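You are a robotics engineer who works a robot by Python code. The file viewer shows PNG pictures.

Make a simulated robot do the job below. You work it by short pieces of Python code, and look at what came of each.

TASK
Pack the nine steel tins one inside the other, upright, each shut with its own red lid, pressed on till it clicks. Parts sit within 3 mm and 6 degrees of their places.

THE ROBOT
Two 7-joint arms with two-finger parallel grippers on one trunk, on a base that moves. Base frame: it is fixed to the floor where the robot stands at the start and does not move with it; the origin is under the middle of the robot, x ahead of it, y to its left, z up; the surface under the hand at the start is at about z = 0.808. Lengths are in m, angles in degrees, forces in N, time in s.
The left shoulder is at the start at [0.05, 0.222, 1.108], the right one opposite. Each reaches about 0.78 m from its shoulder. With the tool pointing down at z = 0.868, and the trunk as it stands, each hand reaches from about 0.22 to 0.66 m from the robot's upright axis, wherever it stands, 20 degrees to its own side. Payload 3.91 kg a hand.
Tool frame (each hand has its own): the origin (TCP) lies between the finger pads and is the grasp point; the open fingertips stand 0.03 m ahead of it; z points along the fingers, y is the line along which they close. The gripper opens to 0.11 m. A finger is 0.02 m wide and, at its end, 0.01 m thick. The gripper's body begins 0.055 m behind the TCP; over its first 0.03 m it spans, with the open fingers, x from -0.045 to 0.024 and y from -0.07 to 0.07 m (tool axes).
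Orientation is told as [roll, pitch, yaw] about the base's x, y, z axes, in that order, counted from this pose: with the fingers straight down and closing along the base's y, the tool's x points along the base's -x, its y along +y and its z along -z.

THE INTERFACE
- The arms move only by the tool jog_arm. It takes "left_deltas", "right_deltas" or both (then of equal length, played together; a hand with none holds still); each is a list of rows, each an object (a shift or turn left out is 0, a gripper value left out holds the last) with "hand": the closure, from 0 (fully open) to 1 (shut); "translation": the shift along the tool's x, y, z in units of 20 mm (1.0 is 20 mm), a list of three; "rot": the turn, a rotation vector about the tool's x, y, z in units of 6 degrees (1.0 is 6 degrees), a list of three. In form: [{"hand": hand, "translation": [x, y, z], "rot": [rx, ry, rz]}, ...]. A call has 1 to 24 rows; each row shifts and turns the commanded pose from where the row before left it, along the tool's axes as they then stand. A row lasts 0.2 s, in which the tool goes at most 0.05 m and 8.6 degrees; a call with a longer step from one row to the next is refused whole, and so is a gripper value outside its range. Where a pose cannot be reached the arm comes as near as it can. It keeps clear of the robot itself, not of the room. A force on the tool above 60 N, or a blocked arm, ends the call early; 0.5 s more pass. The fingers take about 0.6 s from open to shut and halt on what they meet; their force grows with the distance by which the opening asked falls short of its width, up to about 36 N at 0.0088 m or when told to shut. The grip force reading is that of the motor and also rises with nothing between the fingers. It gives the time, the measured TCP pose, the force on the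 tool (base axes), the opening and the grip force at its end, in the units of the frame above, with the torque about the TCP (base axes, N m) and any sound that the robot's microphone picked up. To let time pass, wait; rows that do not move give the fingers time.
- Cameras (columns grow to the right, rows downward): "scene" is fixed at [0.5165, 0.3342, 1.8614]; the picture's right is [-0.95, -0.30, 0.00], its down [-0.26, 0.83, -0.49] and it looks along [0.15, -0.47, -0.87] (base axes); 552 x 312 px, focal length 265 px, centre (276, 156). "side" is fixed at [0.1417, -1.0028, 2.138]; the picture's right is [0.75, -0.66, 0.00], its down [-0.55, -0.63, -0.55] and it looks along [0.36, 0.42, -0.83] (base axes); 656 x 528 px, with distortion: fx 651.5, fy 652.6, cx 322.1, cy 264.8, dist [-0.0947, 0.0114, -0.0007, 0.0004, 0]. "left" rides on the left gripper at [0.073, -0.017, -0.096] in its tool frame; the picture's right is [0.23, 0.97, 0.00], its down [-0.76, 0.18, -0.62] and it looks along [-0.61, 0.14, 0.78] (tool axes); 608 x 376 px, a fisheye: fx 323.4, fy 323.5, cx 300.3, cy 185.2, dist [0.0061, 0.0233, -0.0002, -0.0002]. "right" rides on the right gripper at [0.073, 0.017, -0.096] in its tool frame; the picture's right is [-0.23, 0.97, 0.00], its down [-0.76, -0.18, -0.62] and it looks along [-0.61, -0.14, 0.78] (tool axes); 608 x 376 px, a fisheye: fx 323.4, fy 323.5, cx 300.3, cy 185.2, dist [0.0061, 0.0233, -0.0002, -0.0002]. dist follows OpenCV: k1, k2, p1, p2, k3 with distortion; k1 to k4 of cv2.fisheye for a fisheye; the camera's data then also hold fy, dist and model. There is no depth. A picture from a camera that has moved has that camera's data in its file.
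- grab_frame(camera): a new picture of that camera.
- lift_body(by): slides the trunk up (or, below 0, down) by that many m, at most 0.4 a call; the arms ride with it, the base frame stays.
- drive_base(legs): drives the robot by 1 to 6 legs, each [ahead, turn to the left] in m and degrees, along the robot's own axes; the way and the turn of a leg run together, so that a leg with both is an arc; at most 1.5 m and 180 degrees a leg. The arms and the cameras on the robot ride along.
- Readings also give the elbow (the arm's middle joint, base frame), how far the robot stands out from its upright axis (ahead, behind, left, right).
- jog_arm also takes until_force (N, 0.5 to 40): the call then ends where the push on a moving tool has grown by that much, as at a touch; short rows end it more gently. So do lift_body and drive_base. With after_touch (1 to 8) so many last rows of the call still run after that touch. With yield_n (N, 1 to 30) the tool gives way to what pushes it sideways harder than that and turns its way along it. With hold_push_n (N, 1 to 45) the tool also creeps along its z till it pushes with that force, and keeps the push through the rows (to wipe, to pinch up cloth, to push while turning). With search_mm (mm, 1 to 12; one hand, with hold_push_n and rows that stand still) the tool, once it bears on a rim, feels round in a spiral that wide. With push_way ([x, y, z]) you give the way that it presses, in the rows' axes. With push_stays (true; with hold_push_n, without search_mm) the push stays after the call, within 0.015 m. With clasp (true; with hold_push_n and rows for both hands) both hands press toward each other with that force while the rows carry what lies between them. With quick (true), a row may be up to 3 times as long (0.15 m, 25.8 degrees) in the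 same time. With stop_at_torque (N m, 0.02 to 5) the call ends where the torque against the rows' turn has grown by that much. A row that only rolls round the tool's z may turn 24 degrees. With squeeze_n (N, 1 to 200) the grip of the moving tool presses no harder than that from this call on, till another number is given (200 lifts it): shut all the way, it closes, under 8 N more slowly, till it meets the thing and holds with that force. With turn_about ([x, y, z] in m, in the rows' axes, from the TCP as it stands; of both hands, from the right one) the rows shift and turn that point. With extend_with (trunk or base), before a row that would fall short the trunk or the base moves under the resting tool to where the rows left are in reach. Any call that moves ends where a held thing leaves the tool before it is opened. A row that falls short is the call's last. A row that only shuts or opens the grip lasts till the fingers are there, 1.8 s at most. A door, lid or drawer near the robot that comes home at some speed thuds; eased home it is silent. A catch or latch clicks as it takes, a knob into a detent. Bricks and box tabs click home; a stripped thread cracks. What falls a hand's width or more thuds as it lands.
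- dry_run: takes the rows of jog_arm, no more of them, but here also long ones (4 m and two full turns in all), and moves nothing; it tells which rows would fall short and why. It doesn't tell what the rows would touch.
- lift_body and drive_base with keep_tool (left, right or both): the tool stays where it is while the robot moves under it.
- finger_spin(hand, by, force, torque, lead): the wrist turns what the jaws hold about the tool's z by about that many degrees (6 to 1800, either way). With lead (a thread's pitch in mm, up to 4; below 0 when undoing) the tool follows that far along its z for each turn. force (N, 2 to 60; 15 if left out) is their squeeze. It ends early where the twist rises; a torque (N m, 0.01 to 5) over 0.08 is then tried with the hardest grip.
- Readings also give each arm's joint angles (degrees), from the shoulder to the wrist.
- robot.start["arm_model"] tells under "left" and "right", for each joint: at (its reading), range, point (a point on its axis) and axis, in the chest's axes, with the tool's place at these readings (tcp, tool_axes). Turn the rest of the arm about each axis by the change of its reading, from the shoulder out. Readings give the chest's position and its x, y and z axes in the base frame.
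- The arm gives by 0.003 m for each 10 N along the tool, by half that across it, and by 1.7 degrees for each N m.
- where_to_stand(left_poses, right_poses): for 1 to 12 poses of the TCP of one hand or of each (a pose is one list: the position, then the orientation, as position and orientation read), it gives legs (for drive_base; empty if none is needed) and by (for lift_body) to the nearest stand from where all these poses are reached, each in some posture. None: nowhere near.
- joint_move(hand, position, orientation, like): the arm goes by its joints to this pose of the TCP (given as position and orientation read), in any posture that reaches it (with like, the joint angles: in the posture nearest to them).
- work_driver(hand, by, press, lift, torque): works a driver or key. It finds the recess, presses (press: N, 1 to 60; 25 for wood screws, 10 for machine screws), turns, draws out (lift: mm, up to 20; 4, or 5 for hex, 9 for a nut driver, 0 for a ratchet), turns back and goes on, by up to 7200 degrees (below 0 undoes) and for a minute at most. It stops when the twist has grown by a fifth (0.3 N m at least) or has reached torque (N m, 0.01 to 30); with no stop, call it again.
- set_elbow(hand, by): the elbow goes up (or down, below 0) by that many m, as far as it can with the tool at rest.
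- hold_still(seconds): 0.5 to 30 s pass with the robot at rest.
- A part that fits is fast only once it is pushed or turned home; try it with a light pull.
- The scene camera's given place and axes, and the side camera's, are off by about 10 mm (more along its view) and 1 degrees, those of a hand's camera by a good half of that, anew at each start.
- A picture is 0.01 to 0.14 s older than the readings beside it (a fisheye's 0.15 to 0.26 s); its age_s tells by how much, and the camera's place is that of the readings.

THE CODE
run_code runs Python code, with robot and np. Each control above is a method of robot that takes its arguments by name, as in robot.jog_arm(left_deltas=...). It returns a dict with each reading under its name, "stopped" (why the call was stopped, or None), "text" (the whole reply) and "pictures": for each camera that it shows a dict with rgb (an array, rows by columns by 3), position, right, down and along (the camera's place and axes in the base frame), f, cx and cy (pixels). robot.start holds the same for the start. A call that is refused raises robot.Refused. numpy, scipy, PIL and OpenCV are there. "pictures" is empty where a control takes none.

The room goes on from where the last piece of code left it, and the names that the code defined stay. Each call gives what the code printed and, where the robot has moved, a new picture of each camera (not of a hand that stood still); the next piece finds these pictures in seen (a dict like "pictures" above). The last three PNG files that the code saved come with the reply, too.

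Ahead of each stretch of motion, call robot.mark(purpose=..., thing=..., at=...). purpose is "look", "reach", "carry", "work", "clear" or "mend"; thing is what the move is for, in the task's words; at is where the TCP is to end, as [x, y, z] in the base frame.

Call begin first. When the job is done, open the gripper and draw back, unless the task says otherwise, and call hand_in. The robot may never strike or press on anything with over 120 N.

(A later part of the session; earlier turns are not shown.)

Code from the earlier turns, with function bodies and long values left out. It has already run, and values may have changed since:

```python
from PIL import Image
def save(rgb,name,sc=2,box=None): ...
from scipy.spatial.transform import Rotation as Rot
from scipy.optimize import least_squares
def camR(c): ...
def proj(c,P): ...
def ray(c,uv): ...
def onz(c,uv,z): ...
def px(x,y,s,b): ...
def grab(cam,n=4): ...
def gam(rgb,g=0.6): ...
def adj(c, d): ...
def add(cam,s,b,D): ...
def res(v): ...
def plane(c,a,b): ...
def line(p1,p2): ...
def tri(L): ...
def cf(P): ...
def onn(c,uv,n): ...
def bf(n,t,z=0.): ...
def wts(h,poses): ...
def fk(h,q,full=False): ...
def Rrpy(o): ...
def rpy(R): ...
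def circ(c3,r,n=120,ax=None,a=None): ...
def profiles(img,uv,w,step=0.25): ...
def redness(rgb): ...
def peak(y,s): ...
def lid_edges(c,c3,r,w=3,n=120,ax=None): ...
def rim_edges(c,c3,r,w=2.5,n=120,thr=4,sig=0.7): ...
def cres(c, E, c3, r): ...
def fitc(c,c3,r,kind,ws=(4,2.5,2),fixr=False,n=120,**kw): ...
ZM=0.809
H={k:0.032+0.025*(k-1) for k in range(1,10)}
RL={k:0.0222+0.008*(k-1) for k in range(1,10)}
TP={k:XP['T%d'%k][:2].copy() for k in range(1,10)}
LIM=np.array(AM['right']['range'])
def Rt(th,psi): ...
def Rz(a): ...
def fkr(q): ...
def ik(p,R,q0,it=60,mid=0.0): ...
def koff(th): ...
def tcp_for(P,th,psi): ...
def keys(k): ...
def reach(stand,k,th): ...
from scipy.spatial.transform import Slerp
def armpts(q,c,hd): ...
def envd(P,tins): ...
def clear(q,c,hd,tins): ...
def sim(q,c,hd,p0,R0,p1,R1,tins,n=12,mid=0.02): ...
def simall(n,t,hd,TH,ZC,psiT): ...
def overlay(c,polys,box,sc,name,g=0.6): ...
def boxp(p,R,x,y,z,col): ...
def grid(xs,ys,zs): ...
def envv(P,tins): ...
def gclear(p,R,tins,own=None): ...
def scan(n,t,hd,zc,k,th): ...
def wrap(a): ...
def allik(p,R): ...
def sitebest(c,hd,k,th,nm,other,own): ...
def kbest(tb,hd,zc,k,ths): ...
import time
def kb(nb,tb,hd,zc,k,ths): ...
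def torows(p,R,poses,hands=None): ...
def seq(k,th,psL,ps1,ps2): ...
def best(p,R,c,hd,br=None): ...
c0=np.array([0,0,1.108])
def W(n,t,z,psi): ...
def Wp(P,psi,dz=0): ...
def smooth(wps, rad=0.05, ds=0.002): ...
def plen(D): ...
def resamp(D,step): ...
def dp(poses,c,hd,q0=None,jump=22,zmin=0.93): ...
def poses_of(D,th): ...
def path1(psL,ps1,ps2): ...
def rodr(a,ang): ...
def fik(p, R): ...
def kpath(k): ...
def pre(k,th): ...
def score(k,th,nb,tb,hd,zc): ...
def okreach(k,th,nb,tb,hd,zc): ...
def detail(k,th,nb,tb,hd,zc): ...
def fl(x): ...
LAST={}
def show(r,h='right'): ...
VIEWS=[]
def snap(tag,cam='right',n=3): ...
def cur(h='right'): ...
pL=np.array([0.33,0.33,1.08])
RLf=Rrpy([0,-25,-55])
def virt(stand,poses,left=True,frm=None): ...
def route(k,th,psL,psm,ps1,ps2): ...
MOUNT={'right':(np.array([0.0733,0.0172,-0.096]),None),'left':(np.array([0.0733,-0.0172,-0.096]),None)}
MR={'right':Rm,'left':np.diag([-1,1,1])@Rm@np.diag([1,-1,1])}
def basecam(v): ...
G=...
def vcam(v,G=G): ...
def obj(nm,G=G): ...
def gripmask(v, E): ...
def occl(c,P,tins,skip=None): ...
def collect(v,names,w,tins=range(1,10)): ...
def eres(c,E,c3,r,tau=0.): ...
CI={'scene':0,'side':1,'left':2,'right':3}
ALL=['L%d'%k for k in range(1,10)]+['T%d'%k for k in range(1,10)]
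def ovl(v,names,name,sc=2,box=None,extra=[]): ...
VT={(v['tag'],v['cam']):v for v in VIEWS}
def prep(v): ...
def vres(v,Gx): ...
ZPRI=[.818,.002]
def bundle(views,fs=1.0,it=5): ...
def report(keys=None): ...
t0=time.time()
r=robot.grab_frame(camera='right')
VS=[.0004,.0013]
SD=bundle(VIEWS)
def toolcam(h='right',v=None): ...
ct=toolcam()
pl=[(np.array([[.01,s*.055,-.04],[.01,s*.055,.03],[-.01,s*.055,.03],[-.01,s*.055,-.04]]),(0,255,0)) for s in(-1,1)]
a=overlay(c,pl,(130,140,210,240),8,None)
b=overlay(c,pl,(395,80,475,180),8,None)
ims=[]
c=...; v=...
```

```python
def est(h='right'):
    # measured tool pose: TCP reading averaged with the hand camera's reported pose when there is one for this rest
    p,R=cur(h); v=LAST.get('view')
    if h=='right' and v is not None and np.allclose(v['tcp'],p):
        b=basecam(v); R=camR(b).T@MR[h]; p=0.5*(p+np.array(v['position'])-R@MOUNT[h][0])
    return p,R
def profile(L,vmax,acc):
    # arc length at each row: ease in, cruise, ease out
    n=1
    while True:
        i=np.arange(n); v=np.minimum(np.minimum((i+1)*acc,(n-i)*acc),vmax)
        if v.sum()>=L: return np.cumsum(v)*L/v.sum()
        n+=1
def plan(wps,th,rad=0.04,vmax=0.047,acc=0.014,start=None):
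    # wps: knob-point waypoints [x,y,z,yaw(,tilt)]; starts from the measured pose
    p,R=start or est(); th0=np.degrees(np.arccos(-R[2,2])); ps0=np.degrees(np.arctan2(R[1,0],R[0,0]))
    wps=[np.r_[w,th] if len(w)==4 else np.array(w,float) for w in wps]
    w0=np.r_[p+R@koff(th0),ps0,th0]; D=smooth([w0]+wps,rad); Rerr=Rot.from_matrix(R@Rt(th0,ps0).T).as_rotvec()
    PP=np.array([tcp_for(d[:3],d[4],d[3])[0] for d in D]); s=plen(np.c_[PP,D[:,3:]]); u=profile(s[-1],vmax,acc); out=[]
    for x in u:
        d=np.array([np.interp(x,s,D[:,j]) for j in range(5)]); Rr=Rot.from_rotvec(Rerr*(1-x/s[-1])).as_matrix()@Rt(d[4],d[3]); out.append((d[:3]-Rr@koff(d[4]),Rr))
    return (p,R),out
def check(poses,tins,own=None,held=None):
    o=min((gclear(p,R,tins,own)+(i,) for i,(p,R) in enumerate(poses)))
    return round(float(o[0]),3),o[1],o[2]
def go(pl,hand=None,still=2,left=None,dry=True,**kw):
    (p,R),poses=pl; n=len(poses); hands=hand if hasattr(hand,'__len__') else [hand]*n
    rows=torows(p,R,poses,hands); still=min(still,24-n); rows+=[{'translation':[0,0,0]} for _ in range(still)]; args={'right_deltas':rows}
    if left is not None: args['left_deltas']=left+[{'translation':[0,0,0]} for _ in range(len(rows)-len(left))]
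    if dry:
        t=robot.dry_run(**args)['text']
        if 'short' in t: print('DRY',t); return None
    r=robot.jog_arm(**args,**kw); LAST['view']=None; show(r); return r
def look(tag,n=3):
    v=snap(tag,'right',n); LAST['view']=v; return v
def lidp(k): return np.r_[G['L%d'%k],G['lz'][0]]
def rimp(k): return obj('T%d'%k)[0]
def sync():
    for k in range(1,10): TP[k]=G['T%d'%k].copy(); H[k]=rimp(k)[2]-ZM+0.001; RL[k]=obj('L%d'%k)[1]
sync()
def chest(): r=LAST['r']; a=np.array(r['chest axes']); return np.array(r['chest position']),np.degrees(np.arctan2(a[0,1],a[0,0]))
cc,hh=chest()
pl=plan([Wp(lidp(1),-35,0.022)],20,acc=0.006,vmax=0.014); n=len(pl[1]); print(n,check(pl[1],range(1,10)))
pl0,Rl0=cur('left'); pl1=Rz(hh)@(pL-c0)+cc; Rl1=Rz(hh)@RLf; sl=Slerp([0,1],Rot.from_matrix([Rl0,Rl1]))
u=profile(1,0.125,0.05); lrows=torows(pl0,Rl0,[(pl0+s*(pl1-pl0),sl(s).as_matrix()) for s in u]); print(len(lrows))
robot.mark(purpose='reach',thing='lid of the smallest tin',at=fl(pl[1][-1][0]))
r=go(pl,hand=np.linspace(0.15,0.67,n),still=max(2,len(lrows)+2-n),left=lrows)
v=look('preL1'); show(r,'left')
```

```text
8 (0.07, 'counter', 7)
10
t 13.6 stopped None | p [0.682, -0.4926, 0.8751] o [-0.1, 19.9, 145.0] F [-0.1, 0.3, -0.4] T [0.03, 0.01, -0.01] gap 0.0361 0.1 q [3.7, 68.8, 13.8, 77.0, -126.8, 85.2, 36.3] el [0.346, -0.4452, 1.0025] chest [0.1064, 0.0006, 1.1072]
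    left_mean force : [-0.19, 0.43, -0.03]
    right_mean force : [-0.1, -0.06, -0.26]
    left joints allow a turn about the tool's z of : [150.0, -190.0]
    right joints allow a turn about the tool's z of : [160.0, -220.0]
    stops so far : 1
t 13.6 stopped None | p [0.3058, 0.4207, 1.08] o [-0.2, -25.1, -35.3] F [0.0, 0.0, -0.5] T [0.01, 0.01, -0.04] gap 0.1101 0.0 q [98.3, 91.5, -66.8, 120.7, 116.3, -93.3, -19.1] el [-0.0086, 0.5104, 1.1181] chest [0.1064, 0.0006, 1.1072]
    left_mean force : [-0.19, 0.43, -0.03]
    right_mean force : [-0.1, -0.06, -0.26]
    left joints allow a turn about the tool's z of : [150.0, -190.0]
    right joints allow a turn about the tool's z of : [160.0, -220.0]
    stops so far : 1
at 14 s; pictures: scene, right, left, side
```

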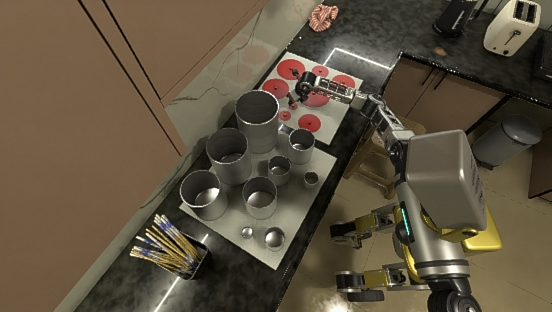

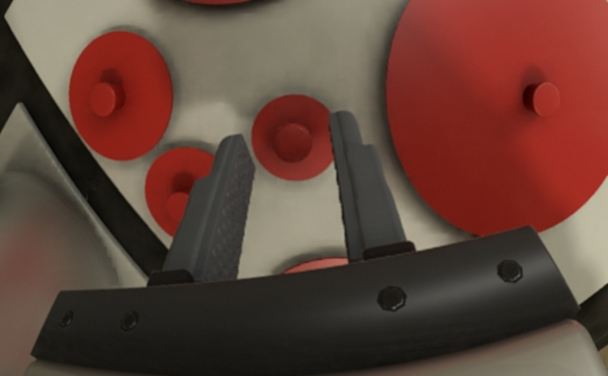

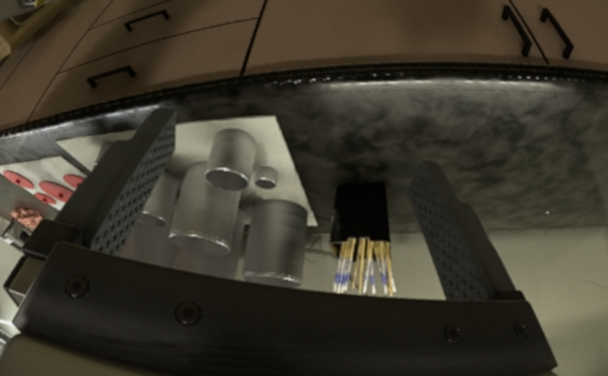

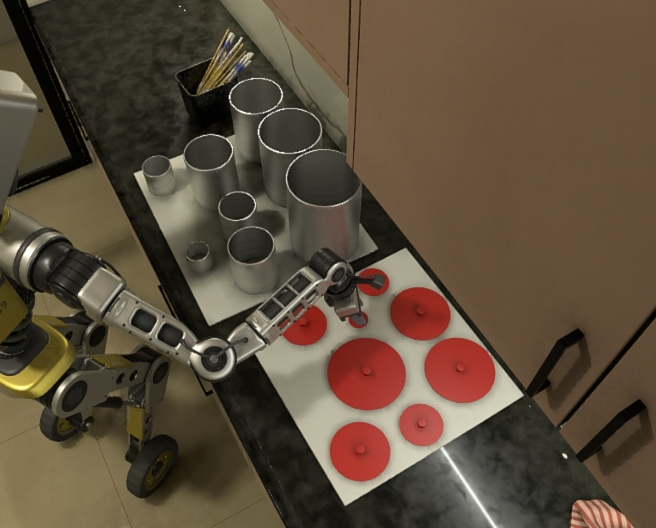

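```python
v=VIEWS[-1]
for w in (5,2.5): collect(v,[n for n in ALL if n[0]=='L'],w); SD=bundle(VIEWS,it=3)
report()
ct=toolcam(); c=dict(ct); c['rgb']=v['rgb']; g=v['gap']/2
pl=[(np.array([[.01,s*g,-.04],[.01,s*g,.03],[-.01,s*g,.03],[-.01,s*g,-.04]]),(0,255,0)) for s in(-1,1)]
overlay(c,pl,(200,85,380,215),7,'a.png')
p,R=est(); print('lid in tool',R.T@(lidp(1)-p)*1000,'wanted',(koff(20)+R.T@[0,0,-0.022])*1000)
```

```text
ready right 0.12 [ -0.4   1.7  -2.6  -0.2   5.  -12.4] [0.6 0.8 0.6 1.4 1.5 1. ]
stop1 right 0.15 [ 1.   0.1 -0.1 -1.  -1.3 -0. ] [0.5 0.6 0.4 1.2 1.  0.8]
left1 left 0.17 [-0.  -0.6 -0.4 -1.7 -0.2  1.3] [0.6 0.6 0.5 1.2 1.1 1. ]
overL1 right 0.14 [-3.5  2.  -0.3  0.4  2.4 -0.4] [0.4 0.5 0.4 1.4 1.  0.9]
left2 left 0.17 [ 1.9  0.8 -0.1  0.9  1.2 -1.3] [0.9 0.8 0.7 1.5 1.5 1.3]
start left 0.21 [-0.2 -0.1  0.1  0.9 -0.2  0.3] [0.4 0.4 0.4 1.1 1.  1. ]
start right 0.21 [ 0.1 -0.1  0.2  0.2 -0.2  0.1] [0.4 0.4 0.4 1.  1.  0.8]
F1 scene 0.13 [0.] [0.]
F1 side 0.11 [0.] [0.]
preL1 right 0.17 [ 0.2 -0.1 -0.1  0.  -0.5  0.4] [0.4 0.4 0.4 1.1 0.9 0.8]
scene [  3.63   2.83 -10.8  -16.76   1.93  -6.9 ] [2.62 2.1  2.87 1.63 2.05 2.5 ]
side [ 5.37 -3.28 -0.67  4.65 -5.77  7.24] [2.35 2.26 2.65 1.37 1.65 2.07]
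left [-1.4  -2.84  5.34 14.58  4.82  9.4 ] [0.87 1.22 1.69 1.34 1.84 2.12]
right [ 5.38 -0.96  6.74 -0.2  -3.21  6.76] [0.7  0.92 1.58 1.02 1.31 2.2 ]
lz [819.08   1.46] [1.69 0.11]
lr [23.06  7.99] [0.05 0.01]
th [841.86  25.53] [1.8  0.12]
tr [20.21  8.03] [0.12 0.03]
bias [-291.3  -245.57 -363.93 -396.89] [33.77 28.9  33.   37.35]
L1 [ 687.19 -496.  ] [0.65 0.59]
T1 [682.95 158.62] [1.41 1.02]
T2 [ 503.56 -121.96] [0.96 0.63]
lid in tool [-12.31    -0.8275  53.9542] wanted [-13.4723   0.0297  54.2764]
at 14 s; pictures: a.png
```

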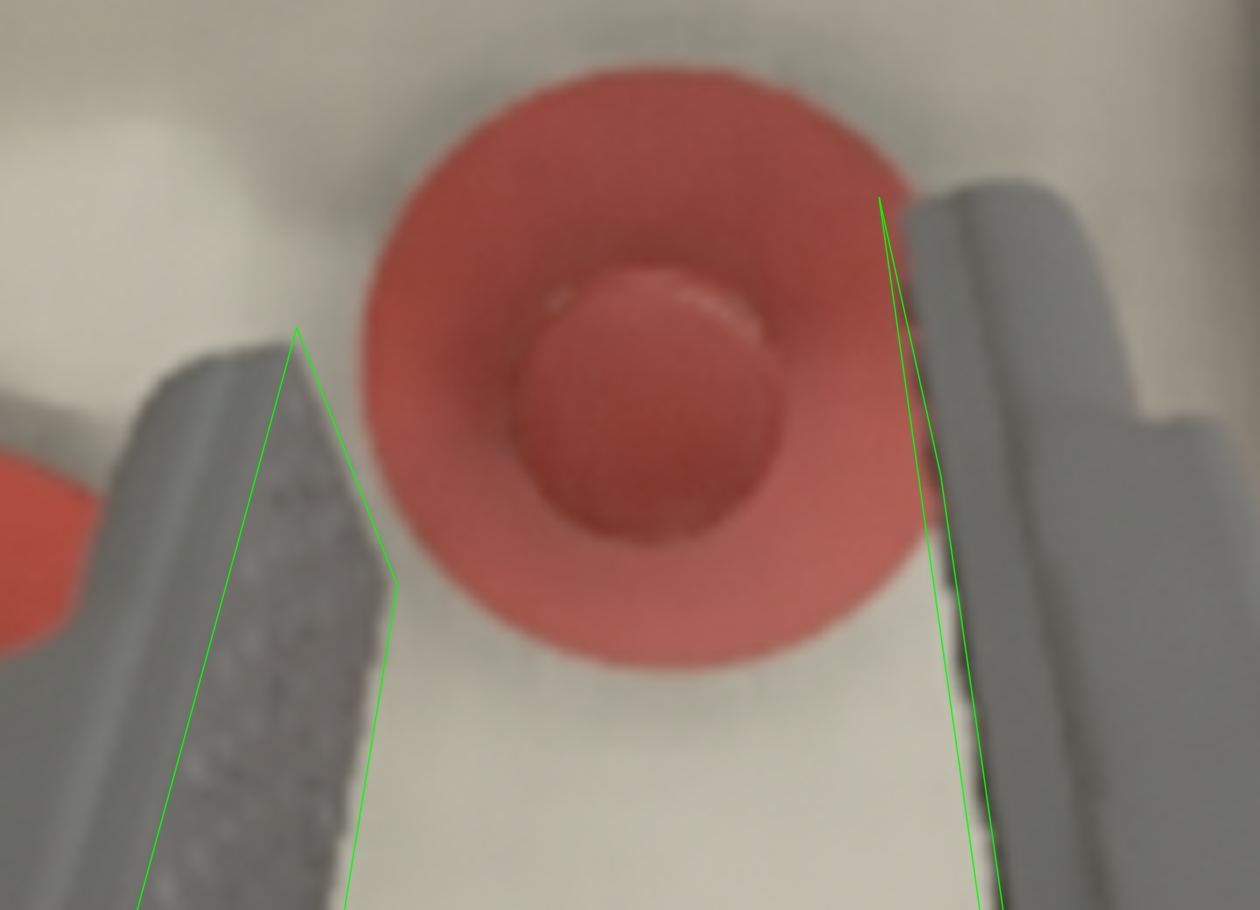

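```python
def grip(k,th,psi,dz=0.0):
    pl=plan([Wp(lidp(k),psi,dz)],th,acc=0.006,vmax=0.014); (p,R),poses=pl
    rows=torows(p,R,poses)+[{'translation':[0,0,0]},{'hand':1.0},{'translation':[0,0,0]},{'translation':[0,0,0]}]
    robot.mark(purpose='reach',thing='lid of tin %d (from the smallest)'%k,at=fl(poses[-1][0]))
    r=robot.jog_arm(right_deltas=rows); LAST['view']=None; show(r); return r
r=grip(1,20,-35); v=look('gripL1')
def lidtool(v,k,P,nrm,free='xyz',ws=(7,4,2.5),name=None,sc=4):
    # fit the held lid's outline in the tool frame; P: centre of its top, nrm: its up axis (tool frame)
    c=toolcam('right',v); c['rgb']=v['rgb']; r=obj('L%d'%k)[1]; P=np.array(P,float); nrm=np.array(nrm,float)
    for w in ws:
        e1=np.cross([0,1.,0],nrm); e1/=np.linalg.norm(e1); e2=np.cross(nrm,e1); B=np.c_[e1,e2,nrm]
        E=lid_edges(c,P,r,w,160,nrm); E=E[gripmask(v,E)]; D=ray(c,E); o=c['position']
        def f(x):
            n2=nrm+x[3]*e1+x[4]*e2; n2/=np.linalg.norm(n2); C=P+B@x[:3]; t=((C-o)@n2)/(D@n2); Q=o+D*t[:,None]-C
            near=np.sum(Q*(o-C-Q),1)>0; t=((C-o)@n2-near*G['lz'][1])/(D@n2); Q=o+D*t[:,None]-C
            e=(np.linalg.norm(Q,axis=1)-r)*c['f']/t-G['bias'][3]
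            return np.r_[e/0.4,x[2]/(0.01 if 'z' in free else 1e-5),x[3:]/(0.1 if 't' in free else 1e-5)]
        so=least_squares(f,np.zeros(5),loss='soft_l1',x_scale=[1e-3]*3+[1e-2]*2); x=so.x; P=P+B@x[:3]; nrm=nrm+x[3]*e1+x[4]*e2; nrm/=np.linalg.norm(nrm)
    if name: 
        uv=proj(c,circ(P,r+0.012,60,nrm)); b=np.r_[np.maximum(uv.min(0),0),np.minimum(uv.max(0),[608,376])].astype(int)
        overlay(c,[(circ(P,r,120,nrm),(0,255,0)),(E,(0,255,255),1)],tuple(b),max(1,int(1000/(b[2]-b[0]))),name)
    return P,nrm,len(E),np.median(np.abs(so.fun))
p,R=est(); up=R.T@[0,0,1.]
o=lidtool(v,1,koff(20),up,name='a.png'); print(o,koff(20),up); print(lidtool(v,1,koff(20),up,'xyzt')); print('world',p+R@o[0],lidp(1))
```

```text
t 15.4 stopped None | p [0.6854, -0.4914, 0.8567] o [0.3, 20.2, 145.1] F [0.0, -0.4, 0.8] T [0.03, 0.0, 0.0] gap 0.0162 35.9 q [4.4, 67.5, 11.3, 75.8, -128.2, 82.7, 36.6] el [0.3454, -0.4427, 0.9964] chest [0.1065, 0.0006, 1.1072]
    left_mean force : [-0.22, 0.05, 0.18]
    right_mean force : [0.17, 0.24, 0.31]
    right joints allow a turn about the tool's z of : [150.0, -210.0]
    stops so far : 1
(array([-0.0079, -0.0001,  0.0349]), array([ 0.3462,  0.0047, -0.9381]), 50, np.float64(0.20977282417614623)) [-0.006   0.      0.0336] [ 0.3462  0.0047 -0.9381]
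(array([-0.0081, -0.0001,  0.0355]), array([ 0.3711,  0.0255, -0.9282]), 53, np.float64(0.18399301594743803))
world [ 0.6881 -0.4941  0.8203] [ 0.6872 -0.496   0.8191]
at 15 s; pictures: scene, right, side, a.png
```

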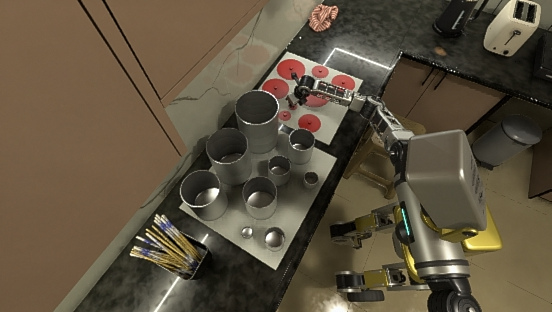

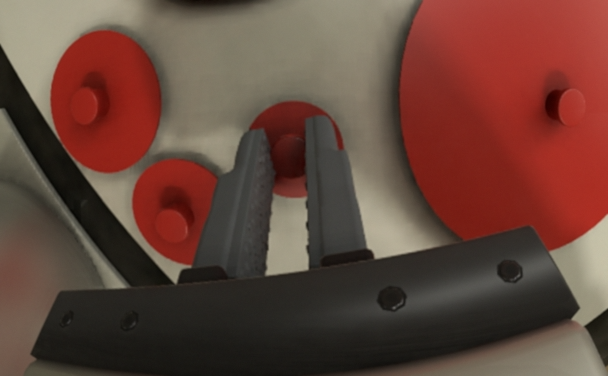

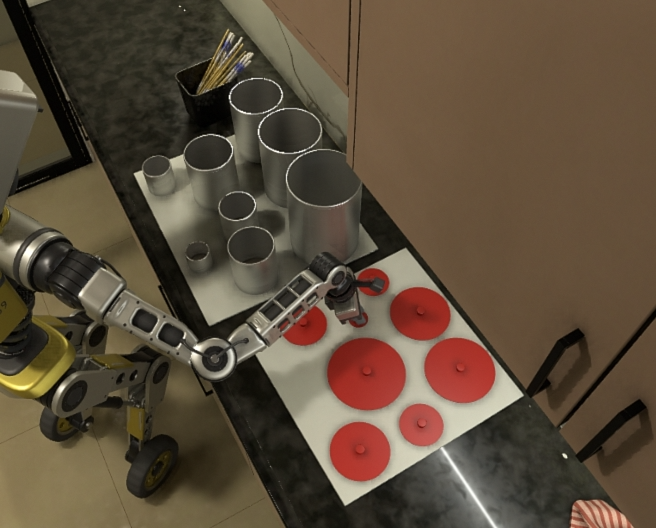

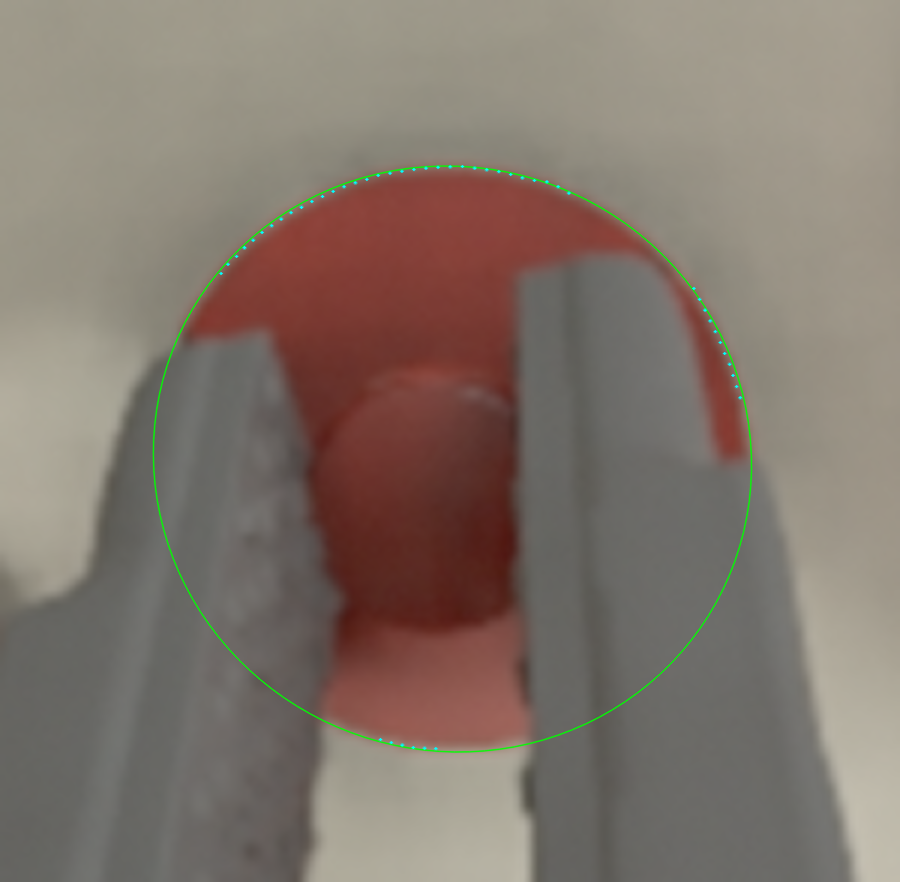

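```python
print(r['text'])
for w in (5,2.5): collect(v,['L2','L3','L9','L7'],w); v['VS']=[.002,.005]; SD=bundle(VIEWS,it=3)
report(['right','lz'])
def fkw(v):
    p,R=fkr(v['q'])[:2]; return v['chest']+v['cax'].T@p, v['cax'].T@R
def truepose(v):
    c=vcam(v); ct=toolcam(); R=camR(c).T@camR(ct); return c['position']-R@ct['position'],R
for vv in VIEWS:
    if vv['cam']=='right' and 'q' in vv:
        print(vv['tag'],'tcp',vv['tcp'],'cam',vv['position']-vv['Rt']@MOUNT['right'][0],'fk',fkw(vv)[0],'vision',truepose(vv)[0],rpy(truepose(vv)[1]).round(2),rpy(fkw(vv)[1]).round(2))
```

```text
time: 15.4
left_position: [0.306, 0.4206, 1.08]
left_orientation: [-0.2, -25.0, -35.4]
left_contact_force: [0.1, 0.4, 0.5]
left_mean force: [-0.22, 0.05, 0.18]
left_ft_torque: [-0.02, 0.01, -0.02]
left_finger_gap: 0.1101
left_gripper_force: 0.0
left_joint angles: [98.4, 91.4, -66.8, 120.7, 116.3, -93.4, -19.0]
left_elbow: [-0.0108, 0.5129, 1.1168]
right_position: [0.6854, -0.4914, 0.8567]
right_orientation: [0.3, 20.2, 145.1]
right_contact_force: [0.0, -0.4, 0.8]
right_mean force: [0.17, 0.24, 0.31]
right_ft_torque: [0.03, 0.0, 0.0]
right_finger_gap: 0.0162
right_gripper_force: 35.9
right_joint angles: [4.4, 67.5, 11.3, 75.8, -128.2, 82.7, 36.6]
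right_elbow: [0.3454, -0.4427, 0.9964]
right joints allow a turn about the tool's z of: [150.0, -210.0]
trunk travel left (down, up): [-0.349, 0.133]
robot x, y, heading: [0.1025, -0.0008, 19.5]
stands out: [0.431, 0.293, 0.581, 0.713]
chest position: [0.1065, 0.0006, 1.1072]
chest axes: [[0.9433, 0.3319, 0.0], [-0.3319, 0.9433, 0.0], [0.0, 0.0, 1.0]]
stops so far: 1
ready right 0.12 [ -0.4   1.7  -2.6  -0.3   5.  -12.4] [0.6 0.8 0.6 1.4 1.5 1. ]
stop1 right 0.15 [ 1.   0.1 -0.1 -1.1 -1.4 -0. ] [0.5 0.6 0.4 1.2 1.  0.8]
left1 left 0.17 [-0.  -0.6 -0.4 -1.7 -0.2  1.3] [0.6 0.6 0.5 1.2 1.1 1. ]
overL1 right 0.14 [-3.5  2.  -0.3  0.4  2.4 -0.4] [0.4 0.5 0.4 1.4 1.  0.9]
left2 left 0.17 [ 1.8  0.7 -0.1  0.9  1.2 -1.3] [0.9 0.8 0.7 1.5 1.5 1.3]
start left 0.21 [-0.2 -0.1  0.1  0.9 -0.2  0.3] [0.4 0.4 0.4 1.1 1.  1. ]
start right 0.22 [ 0.1 -0.1  0.2  0.2 -0.2  0.1] [0.4 0.4 0.4 1.  1.  0.8]
F1 scene 0.13 [0.] [0.]
F1 side 0.11 [0.] [0.]
preL1 right 0.16 [ 0.2 -0.1 -0.1  0.1 -0.4  0.4] [0.4 0.4 0.4 1.1 0.9 0.8]
gripL1 right 0.19 [ 0.6 -0.6  0.4  0.1  0.2  0.5] [0.4 0.5 0.4 1.6 1.2 0.9]
right [ 5.39 -0.93  6.78 -0.15 -3.2   6.75] [0.7  0.92 1.58 1.   1.29 2.2 ]
lz [819.09   1.38] [1.69 0.1 ]
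ready tcp [ 0.3886 -0.6507  0.9588] cam [ 0.3867 -0.6514  0.959 ] fk [ 0.3893 -0.6511  0.9599] vision [ 0.387  -0.6504  0.9619] [ -0.17  19.96 127.8 ] [ -0.23  19.9  127.05]
stop1 tcp [ 0.4943 -0.6501  0.961 ] cam [ 0.4936 -0.6507  0.9584] fk [ 0.4947 -0.6509  0.9612] vision [ 0.493  -0.6508  0.9598] [ -0.21  19.91 127.13] [ -0.13  19.99 127.14]
overL1 tcp [ 0.688  -0.4864  0.9598] cam [ 0.6882 -0.4858  0.9582] fk [ 0.6882 -0.4856  0.9603] vision [ 0.6891 -0.4826  0.9602] [ -0.1   19.9  146.62] [ -0.18  19.85 146.4 ]
preL1 tcp [ 0.682  -0.4926  0.8751] cam [ 0.6803 -0.4931  0.8729] fk [ 0.6823 -0.4922  0.8751] vision [ 0.6811 -0.4931  0.8741] [ -0.1   19.9  144.98] [ -0.18  19.89 144.94]
gripL1 tcp [ 0.6854 -0.4914  0.8567] cam [ 0.6831 -0.4911  0.8547] fk [ 0.6854 -0.4914  0.8563] vision [ 0.6843 -0.492   0.855 ] [  0.31  20.26 145.1 ] [  0.22  20.26 145.01]
at 15 s; pictures: none, as the robot has not moved
```

```python
koff0=koff; HOLD={'P':None}
def koff(th): return koff0(th) if HOLD['P'] is None else HOLD['P']
HOLD['P']=np.array([-0.0079,-0.0001,0.0349]); sync()
def back(P,th,psi,d): return np.r_[np.array(P)-d*Rt(th,psi)[:,2],psi]
def heldclear(poses,k,hgt,tins):
    # clearance of the held lid or stack (a cylinder under the knob point) from other tins
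    o=(9,)
    for i,(p,R) in enumerate(poses):
        P=p+R@koff(0)
        for j in tins:
            d=np.linalg.norm(P[:2]-TP[j])-RL[k]-RL[j]; dz=P[2]-hgt-ZM-H[j]; o=min(o,(round(float(max(d,dz) if max(d,dz)<0 or min(d,dz)<0 else np.hypot(d,dz)),3),j,i))
    return o
tg=rimp(1)+[0,0,0.003]
pl=plan([W(.75,-.33,.93,-35),W(.66,-.20,1.0,-30),W(.615,.12,1.005,-35),W(.605,.30,1.0,-45),back(tg,20,-47,0.10)],20,rad=0.06,acc=0.018)
print(len(pl[1]),check(pl[1],range(1,10)),heldclear(pl[1],1,0.011,range(1,10)),cf(back(tg,20,-47,0.10)[:3]))
print(robot.dry_run(right_deltas=torows(*pl[0],pl[1]+[tcp_for(tg,20,-47)]))['text'] if len(pl[1])<24 else 'long')
for dz in (0.06,0.03,0): print(gclear(*tcp_for(tg+[0,0,dz],20,-47),range(2,10)))
```

```text
20 (0.053, 'brush', 19) (0.019, 6, 16) [0.6063 0.3181 0.9389]
every row is in reach
(np.float64(0.03771004581255065), 'T6')
(np.float64(0.024393787649323494), 'T6')
(np.float64(0.022595354389652374), 'T3')
at 15 s; pictures: scene, side
```

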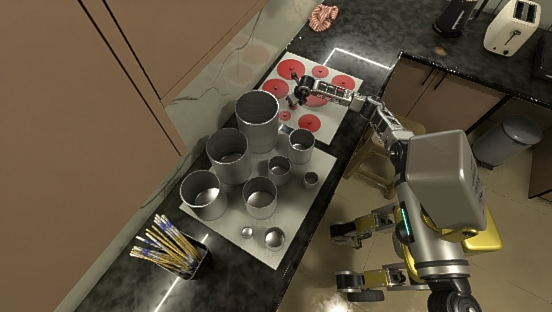

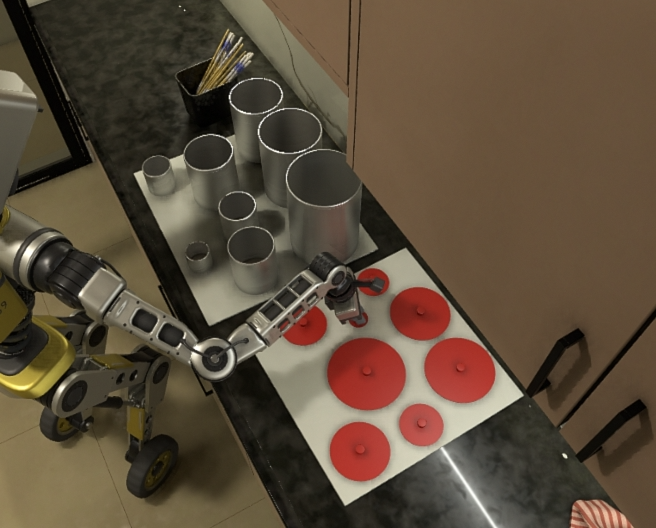

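```python
def armP(q,c,hd):
    p,R,pts,axs=fkr(np.array(q,float)); Rb=Rz(hd); s=np.linspace(0,1,10)[:,None]
    return np.vstack([pts[1]+s*(pts[3]-pts[1]),pts[3]+s*(pts[5]-pts[3])])@Rb.T+c,pts[3]@Rb.T+c
def emul(poses,q=None,tins=(),mid=0.0,verbose=False,st=None):
    c,hd=st or chest(); q=np.array(LAST['r']['right_joint angles'] if q is None else q,float); Rb=Rz(hd); cl=(9,); mm=(999,)
    for i,(p,R) in enumerate(poses):
        q,e=ik(Rb.T@(p-c),Rb.T@R,q,it=14,mid=mid); P,el=armP(q,c,hd); o=envv(P,tins); d=min((v.min()-0.05,k) for k,v in o.items())
        cl=min(cl,(round(float(d[0]),3),d[1],i)); m=np.minimum(q-LIM[:,0],LIM[:,1]-q); mm=min(mm,(int(m.min()),'j%d'%(m.argmin()+1),i))
        if verbose: print(i,q.round(),cf(el).round(2),round(d[0],3),d[1],round(e,4))
    return q,cl,mm
va,vb=VT['overL1','right'],[x for x in VIEWS if x['tag']=='preL1'][0]
ps=[(va['tcp']+s*(vb['tcp']-va['tcp']),vb['Rt']) for s in np.linspace(0.1,1,10)]
for mid in (0,0.01,0.05): print(mid,emul(ps,va['q'],mid=mid)[0].round(1),vb['q'])
full=pl[1]+[tcp_for(tg+[0,0,.04],20,-47),tcp_for(tg,20,-47)]
emul(full,tins=range(1,10),verbose=True); print(emul(full,tins=range(1,10),mid=0.02))
```

```text
0 [   3.8   68.5   14.2   77.  -127.2   85.5   36. ] [   3.7   68.8   13.8   77.  -126.8   85.2   36.3]
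0.01 [   2.2   70.8   12.6   77.  -124.3   83.5   37.5] [   3.7   68.8   13.8   77.  -126.8   85.2   36.3]
0.05 [  -2.5   77.7    8.    77.1 -116.1   77.2   41.2] [   3.7   68.8   13.8   77.  -126.8   85.2   36.3]
0 [   2.   69.   14.   78. -127.   85.   37.] [ 0.43 -0.37  1.  ] 0.103 T9 0.0
1 [   0.   71.   19.   82. -125.   89.   39.] [ 0.43 -0.37  1.02] 0.109 T9 0.0
2 [  -2.   73.   25.   87. -123.   96.   40.] [ 0.43 -0.38  1.03] 0.123 T9 0.0001
3 [  -2.   74.   28.   94. -121.  103.   44.] [ 0.43 -0.38  1.04] 0.135 T9 0.0
4 [  -1.   75.   29.  102. -118.  108.   50.] [ 0.43 -0.38  1.04] 0.144 T9 0.0
5 [   2.   78.   26.  109. -113.  110.   58.] [ 0.43 -0.38  1.05] 0.158 T9 0.0
6 [   7.   88.   15.  114. -103.  105.   69.] [ 0.44 -0.38  1.1 ] 0.169 T9 0.0
7 [ -1. 109.  11. 116. -89.  87.  79.] [ 0.43 -0.37  1.21] 0.174 T9 0.0
8 [-14. 118.  20. 117. -83.  81.  87.] [ 0.44 -0.33  1.25] 0.178 T9 0.0
9 [-22. 127.  27. 115. -79.  77.  94.] [ 0.46 -0.29  1.27] 0.188 T9 0.0
10 [-28. 135.  32. 113. -75.  75.  99.] [ 0.47 -0.25  1.29] 0.203 T9 0.0
11 [-33. 143.  37. 109. -72.  73. 103.] [ 0.48 -0.21  1.3 ] 0.211 T6 0.0001
12 [-42. 147.  47. 103. -73.  79. 108.] [ 0.5  -0.17  1.29] 0.203 T6 0.0
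13 [-63. 147.  75.  96. -86.  96. 114.] [ 0.54 -0.14  1.22] 0.2 T6 0.0
14 [-66. 147.  79.  96. -88.  93. 116.] [ 0.54 -0.14  1.21] 0.201 T6 0.0319
15 [-66. 147.  79.  96. -88.  87. 119.] [ 0.54 -0.14  1.21] 0.2 T6 0.0663
16 [-66. 147.  78.  97. -88.  81. 122.] [ 0.54 -0.14  1.21] 0.196 T6 0.1009
17 [-66. 147.  76.  98. -88.  73. 125.] [ 0.54 -0.14  1.21] 0.181 T6 0.1331
18 [-66. 147.  72.  99. -89.  67. 128.] [ 0.54 -0.14  1.21] 0.16 T6 0.1497
19 [-66. 147.  70.  99. -89.  64. 128.] [ 0.54 -0.14  1.21] 0.148 T6 0.1554
20 [-66. 147.  61.  99. -91.  58. 128.] [ 0.54 -0.14  1.2 ] 0.108 T6 0.1503
21 [-66. 147.  57.  99. -89.  52. 127.] [ 0.55 -0.14  1.2 ] 0.084 T6 0.1602
(array([-66.    , 147.    ,  56.5082,  98.5311, -89.0747,  52.2628, 126.7571]), (0.084, 'T6', 21), (0, 'j1', 14))
at 15 s; pictures: none, as the robot has not moved
```

```python
def W5(n,t,z,psi,th): return np.r_[bf(n,t,z),psi,th]
def emul(poses,q=None,tins=(),mid=0.0,verbose=False,st=None):
    c,hd=st or chest(); q=np.array(LAST['r']['right_joint angles'] if q is None else q,float); Rb=Rz(hd); cl=(9,); mm=(999,); q2=-99; em=0
    for i,(p,R) in enumerate(poses):
        q,e=ik(Rb.T@(p-c),Rb.T@R,q,it=10,mid=mid); P,el=armP(q,c,hd); o=envv(P,tins); d=min((v.min()-0.05,k) for k,v in o.items()); q2=max(q2,q[1]); em=max(em,e)
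        cl=min(cl,(round(float(d[0]),3),d[1],i)); m=np.minimum(q-LIM[:,0],LIM[:,1]-q); mm=min(mm,(int(m.min()),'j%d'%(m.argmin()+1),i))
        if verbose: print(i,q.round(),cf(el).round(2),round(d[0],3),d[1],round(e,4))
    return q.round(),cl,mm,round(q2),round(em,4)
cc,hh=chest()
for dzc in (0,0.05):
  for nt in (0.62,0.68):
    for ps in (-35,10):
        for th in (20,35,50):
            pl=plan([W5(.76,-.33,.91,-35,20),W5(nt,-.21,.985,ps,th),W5(nt-.02,-.05,.99,ps,th),W5(.62,.15,1.005,ps,th),W5(.605,.30,1.0,-45,20),back(tg,20,-47,0.10)],20,rad=0.06,acc=0.018)
            full=pl[1]+[tcp_for(tg+[0,0,.04],20,-47),tcp_for(tg,20,-47)]
            print(dzc,nt,ps,th,len(pl[1]),check(pl[1],range(1,10)),emul(full,tins=range(1,10),st=(cc+[0,0,dzc],hh)))
```

```text
0 0.62 -35 20 20 (0.053, 'brush', 19) (array([-66., 147.,  57.,  99., -90.,  52., 127.]), (0.084, 'T6', 21), (0, 'j1', 14), 147, np.float64(0.1602))
0 0.62 -35 35 20 (0.053, 'brush', 19) (array([-66., 147.,  57.,  99., -90.,  52., 128.]), (0.083, 'T6', 21), (0, 'j1', 13), 147, np.float64(0.1602))
0 0.62 -35 50 21 (0.053, 'brush', 20) (array([-66., 147.,  57.,  99., -90.,  52., 128.]), (0.083, 'T6', 22), (0, 'j1', 13), 147, np.float64(0.1602))
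0 0.62 10 20 24 (0.053, 'brush', 23) (array([-66., 147.,  57.,  99., -90.,  52., 127.]), (0.084, 'T6', 25), (0, 'j1', 16), 147, np.float64(0.1602))
0 0.62 10 35 24 (0.053, 'brush', 23) (array([-66., 147.,  57.,  99., -90.,  52., 127.]), (0.084, 'T6', 25), (0, 'j1', 16), 147, np.float64(0.1602))
0 0.62 10 50 26 (0.053, 'brush', 25) (array([  81.,  -10.,  -76.,   31., -127.,   96.,  106.]), (0.013, 'T5', 15), (0, 'j4', 9), 72, np.float64(0.0232))
0 0.68 -35 20 19 (0.047, 'T9', 5) (array([  84.,  -10.,  -86.,   31., -116.,   93.,  107.]), (0.064, 'T6', 20), (0, 'j6', 6), 86, np.float64(0.0001))
0 0.68 -35 35 19 (0.053, 'brush', 18) (array([-66., 147.,  57.,  99., -90.,  52., 127.]), (0.083, 'T6', 20), (0, 'j1', 12), 147, np.float64(0.1602))
0 0.68 -35 50 20 (0.053, 'brush', 19) (array([-66., 147.,  57.,  99., -90.,  52., 128.]), (0.083, 'T6', 21), (0, 'j1', 12), 147, np.float64(0.1602))
0 0.68 10 20 24 (0.053, 'brush', 23) (array([-66., 147.,  57.,  99., -90.,  52., 127.]), (0.084, 'T6', 25), (0, 'j1', 16), 147, np.float64(0.1602))
0 0.68 10 35 24 (0.053, 'brush', 23) (array([-66., 147.,  57.,  99., -90.,  52., 127.]), (0.084, 'T6', 25), (0, 'j1', 16), 147, np.float64(0.1602))
0 0.68 10 50 26 (0.053, 'brush', 25) (array([  81.,  -10.,  -76.,   31., -127.,   96.,  106.]), (0.016, 'T5', 15), (0, 'j6', 16), 73, np.float64(0.0001))
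0.05 0.62 -35 20 20 (0.053, 'brush', 19) (array([  78.,  -13.,  -83.,   24., -123.,   88.,  105.]), (0.07, 'brush', 21), (0, 'j6', 8), 80, np.float64(0.0001))
0.05 0.62 -35 35 20 (0.053, 'brush', 19) (array([  79.,  -13.,  -88.,   24., -118.,   87.,  106.]), (0.07, 'brush', 21), (0, 'j6', 8), 77, np.float64(0.0001))
0.05 0.62 -35 50 21 (0.053, 'brush', 20) (array([  81.,  -13.,  -96.,   24., -110.,   85.,  106.]), (0.07, 'brush', 22), (0, 'j4', 7), 78, np.float64(0.0115))
0.05 0.62 10 20 24 (0.053, 'brush', 23) (array([-66., 147.,  51.,  98., -85.,  45., 122.]), (0.102, 'T9', 0), (0, 'j1', 16), 147, np.float64(0.1776))
0.05 0.62 10 35 24 (0.053, 'brush', 23) (array([-66., 147.,  51.,  98., -85.,  45., 122.]), (0.102, 'T9', 0), (0, 'j1', 16), 147, np.float64(0.1775))
0.05 0.62 10 50 26 (0.053, 'brush', 25) (array([  75.,  -14.,  -71.,   24., -136.,   90.,  103.]), (0.026, 'T5', 16), (0, 'j4', 9), 69, np.float64(0.0268))
0.05 0.68 -35 20 19 (0.047, 'T9', 5) (array([  77.,  -13.,  -81.,   24., -125.,   88.,  105.]), (0.07, 'brush', 20), (0, 'j6', 7), 77, np.float64(0.0001))
0.05 0.68 -35 35 19 (0.053, 'brush', 18) (array([  78.,  -13.,  -86.,   24., -121.,   88.,  105.]), (0.07, 'brush', 20), (0, 'j6', 7), 83, np.float64(0.0001))
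0.05 0.68 -35 50 20 (0.053, 'brush', 19) (array([  80.,  -13.,  -92.,   24., -114.,   86.,  106.]), (0.07, 'brush', 21), (0, 'j6', 8), 76, np.float64(0.0001))
0.05 0.68 10 20 24 (0.053, 'brush', 23) (array([-66., 147.,  51.,  98., -85.,  45., 122.]), (0.102, 'T9', 0), (0, 'j1', 16), 147, np.float64(0.1776))
0.05 0.68 10 35 24 (0.053, 'brush', 23) (array([-66., 147.,  51.,  98., -85.,  45., 122.]), (0.102, 'T9', 0), (0, 'j1', 16), 147, np.float64(0.1775))
0.05 0.68 10 50 26 (0.053, 'brush', 25) (array([  75.,  -14.,  -71.,   24., -136.,   90.,  103.]), (0.026, 'T5', 16), (0, 'j5', 16), 69, np.float64(0.0001))
at 15 s; pictures: none, as the robot has not moved
```

```python
pl=plan([W5(.76,-.33,.91,-35,20),W5(.685,-.21,.985,-35,20),W5(.66,-.05,.995,-35,20),W5(.62,.15,1.005,-38,20),back(tg,20,-47,0.165)],20,rad=0.06,acc=0.018)
full=pl[1]+[tcp_for(tg+[0,0,.04],20,-47),tcp_for(tg,20,-47)]
print(len(pl[1]),check(pl[1],range(1,10)),heldclear(pl[1],1,0.011,range(1,10)),emul(full,tins=range(1,10)),emul(pl[1]))
print(robot.dry_run(right_deltas=torows(*pl[0],full))['text'])
robot.mark(purpose='carry',thing='lid of the smallest tin',at=fl(tcp_for(tg,20,-47)[0]))
r=go(pl,still=3); v=look('preT1'); print('target',pl[1][-1][0],est()[0])
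```

```text
19 (0.044, 'T9', 5) (0.021, 6, 12) (array([  85.,  -10.,  -90.,   31., -113.,   92.,  108.]), (0.065, 'T6', 20), (0, 'j2', 18), 86, np.float64(0.0006)) (array([ 101.,  -23.,  -85.,   15., -108.,  105.,  100.]), (0.145, 'counter', 0), (0, 'j2', 18), 86, np.float64(0.0006))
every row is in reach
t 20.4 stopped None | p [0.6387, 0.2018, 1.0367] o [-0.1, 19.7, 133.0] F [-0.1, 0.6, 0.2] T [-0.01, 0.01, -0.02] gap 0.0162 36.2 q [104.0, -20.5, -98.0, 19.9, -92.8, 103.1, 103.4] el [0.4345, 0.0095, 1.1707] chest [0.1064, 0.0007, 1.1072]
    left_mean force : [0.05, -0.3, -0.1]
    right_mean force : [0.15, 0.24, -0.4]
    right joints allow a turn about the tool's z of : [70.0, -270.0]
    stops so far : 1
target [0.6413 0.203  1.0355] [0.6378 0.2022 1.0356]
at 20 s; pictures: scene, right, side
```

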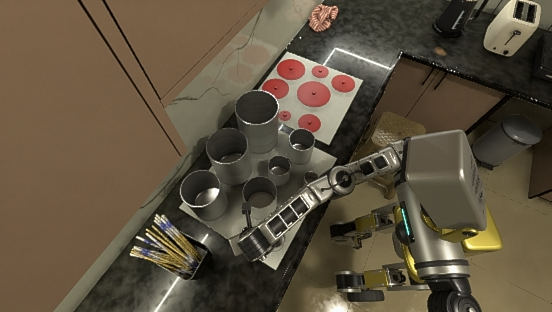

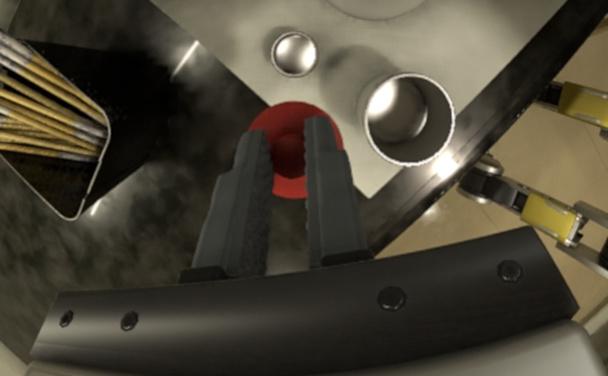

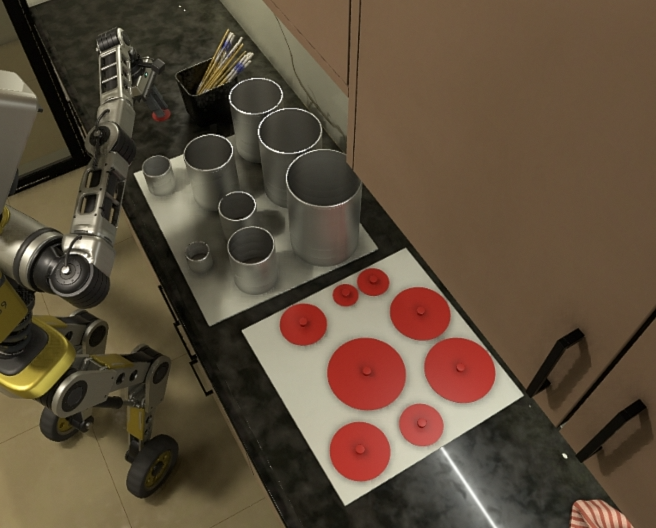

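```python
for w in (5,2.5): collect(v,['T1','T3'],w); SD=bundle(VIEWS,it=3)
report(['right','lz','th','tr','T1','T2','T3']); ovl(v,['T1','T3'],'a.png',6,(260,20,470,180))
p,R=est(); print(lidtool(v,1,HOLD['P'],R.T@[0,0,1.],'xyzt'),R.T@[0,0,1.])
```

```text
ready right 0.12 [ -0.2   1.3  -2.5  -0.2   4.8 -12.5] [0.6 0.6 0.6 1.4 1.5 1. ]
stop1 right 0.15 [ 1.1 -0.2 -0.  -1.1 -1.5 -0. ] [0.5 0.5 0.4 1.2 1.  0.8]
left1 left 0.16 [ 0.  -0.6 -0.4 -1.7 -0.3  1.2] [0.5 0.6 0.5 1.2 1.1 1. ]
overL1 right 0.14 [-3.5  2.1 -0.1  0.4  2.2 -0.4] [0.4 0.5 0.3 1.4 1.  0.8]
left2 left 0.18 [ 2.1  0.8  0.1  0.8  1.4 -1.2] [0.7 0.8 0.7 1.5 1.5 1.3]
start left 0.2 [-0.2 -0.1  0.   0.9 -0.3  0.3] [0.4 0.4 0.4 1.1 1.  1. ]
start right 0.22 [ 0.1 -0.   0.2  0.2 -0.2  0.2] [0.4 0.4 0.3 1.  0.9 0.8]
F1 scene 0.13 [0.] [0.]
F1 side 0.11 [0.] [0.]
preL1 right 0.16 [ 0.2 -0.1  0.2  0.1 -0.6  0.4] [0.4 0.4 0.3 1.1 0.9 0.8]
gripL1 right 0.2 [ 0.6 -0.6  0.7  0.1 -0.   0.5] [0.4 0.4 0.3 1.6 1.2 0.9]
preT1 right 0.15 [-0.   0.  -0.3  0.   0.4 -0.1] [0.4 0.4 0.4 1.2 1.2 1.2]
right [ 5.09 -1.17  6.37 -0.35 -2.52  5.36] [0.44 0.88 1.55 0.99 1.   1.14]
lz [818.94   1.4 ] [1.67 0.1 ]
th [841.33  25.6 ] [1.74 0.1 ]
tr [20.12  8.06] [0.09 0.02]
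T1 [682.49 159.34] [0.64 0.59]
T2 [ 503.19 -121.7 ] [0.79 0.53]
T3 [571.25 155.5 ] [0.58 0.52]
(array([-0.007 , -0.0002,  0.0329]), array([ 0.255 ,  0.0983, -0.9619]), 53, np.float64(0.323702639679358)) [ 0.3378 -0.0013 -0.9412]
at 20 s; pictures: a.png
```

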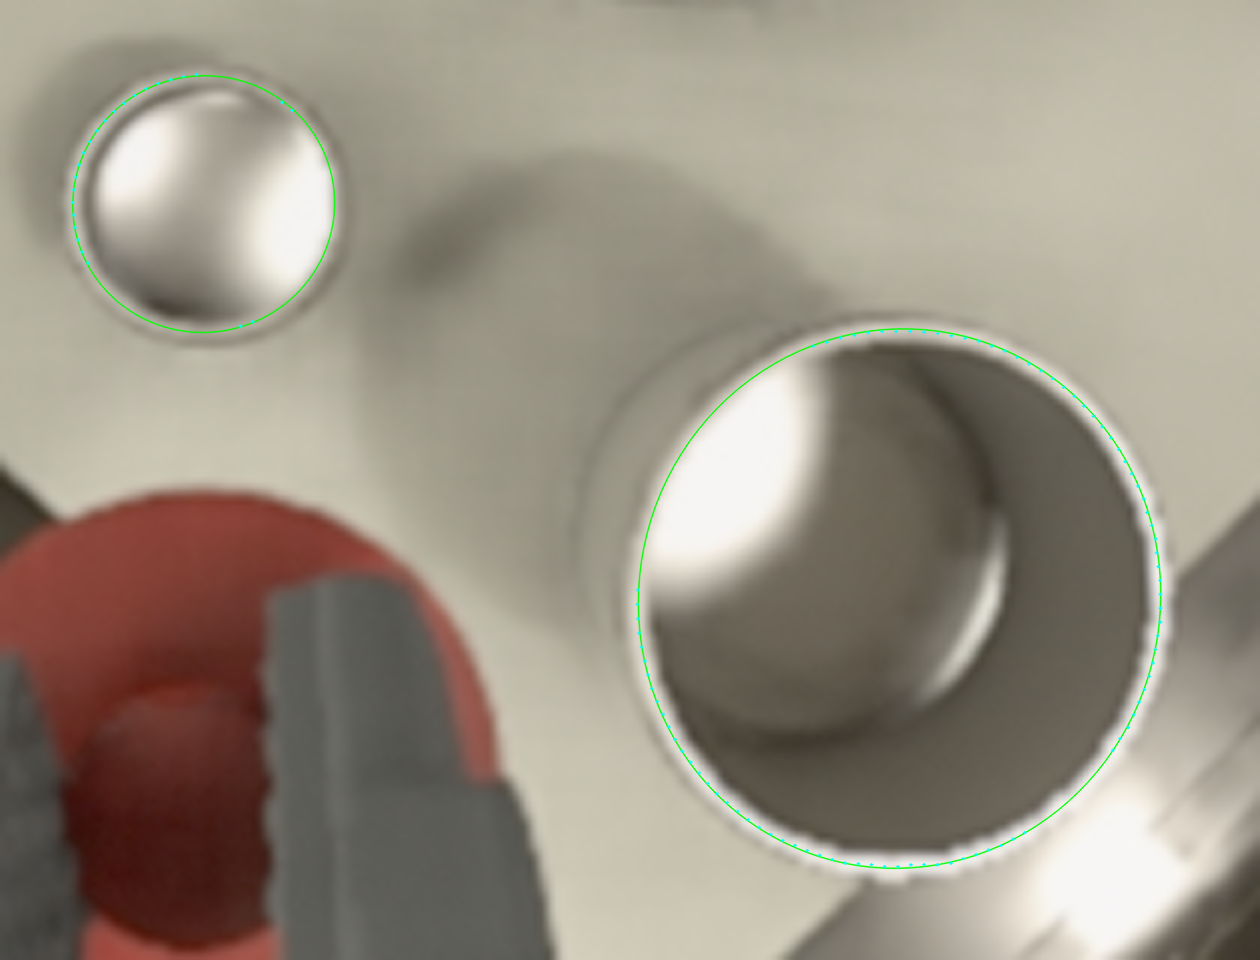

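```python
sync(); va=[x for x in VIEWS if x['tag']=='gripL1'][0]
a=np.hstack([va['rgb'][90:210,235:360],v['rgb'][90:210,235:360]]); save(gam(a),'a.png',5)
tg=rimp(1)+[0,0,0.002]
pl=plan([Wp(tg+[-.004,.004,0],-47,0.05),Wp(tg,-47,0.014)],20,rad=0.03,acc=0.008,vmax=0.03)
print(len(pl[1]),check(pl[1],range(2,10)),emul(pl[1],tins=range(1,10)))
r=go(pl,still=3); v=look('hovT1'); p,R=est(); print('lid - target',(p+R@HOLD['P']-tg)*1000)
```

```text
8 (0.024, 'T6', 7) (array([  90.,  -10., -103.,   32.,  -98.,   89.,  109.]), (0.07, 'brush', 7), (3, 'j2', 0), -10, np.float64(0.0001))
t 22.7 stopped None | p [0.6845, 0.1607, 0.8943] o [0.1, 20.1, 133.0] F [0.1, 0.4, -0.2] T [0.02, -0.03, -0.01] gap 0.0162 36.0 q [89.8, -11.2, -103.4, 28.9, -97.7, 89.3, 107.0] el [0.475, -0.0256, 1.1] chest [0.1065, 0.0007, 1.1072]
    left_mean force : [-0.18, 0.12, -0.04]
    right_mean force : [0.11, 0.1, -0.21]
    right joints allow a turn about the tool's z of : [60.0, -280.0]
    stops so far : 1
lid - target [ 3.7268 -1.3828 14.7275]
at 23 s; pictures: scene, right, side, a.png
```

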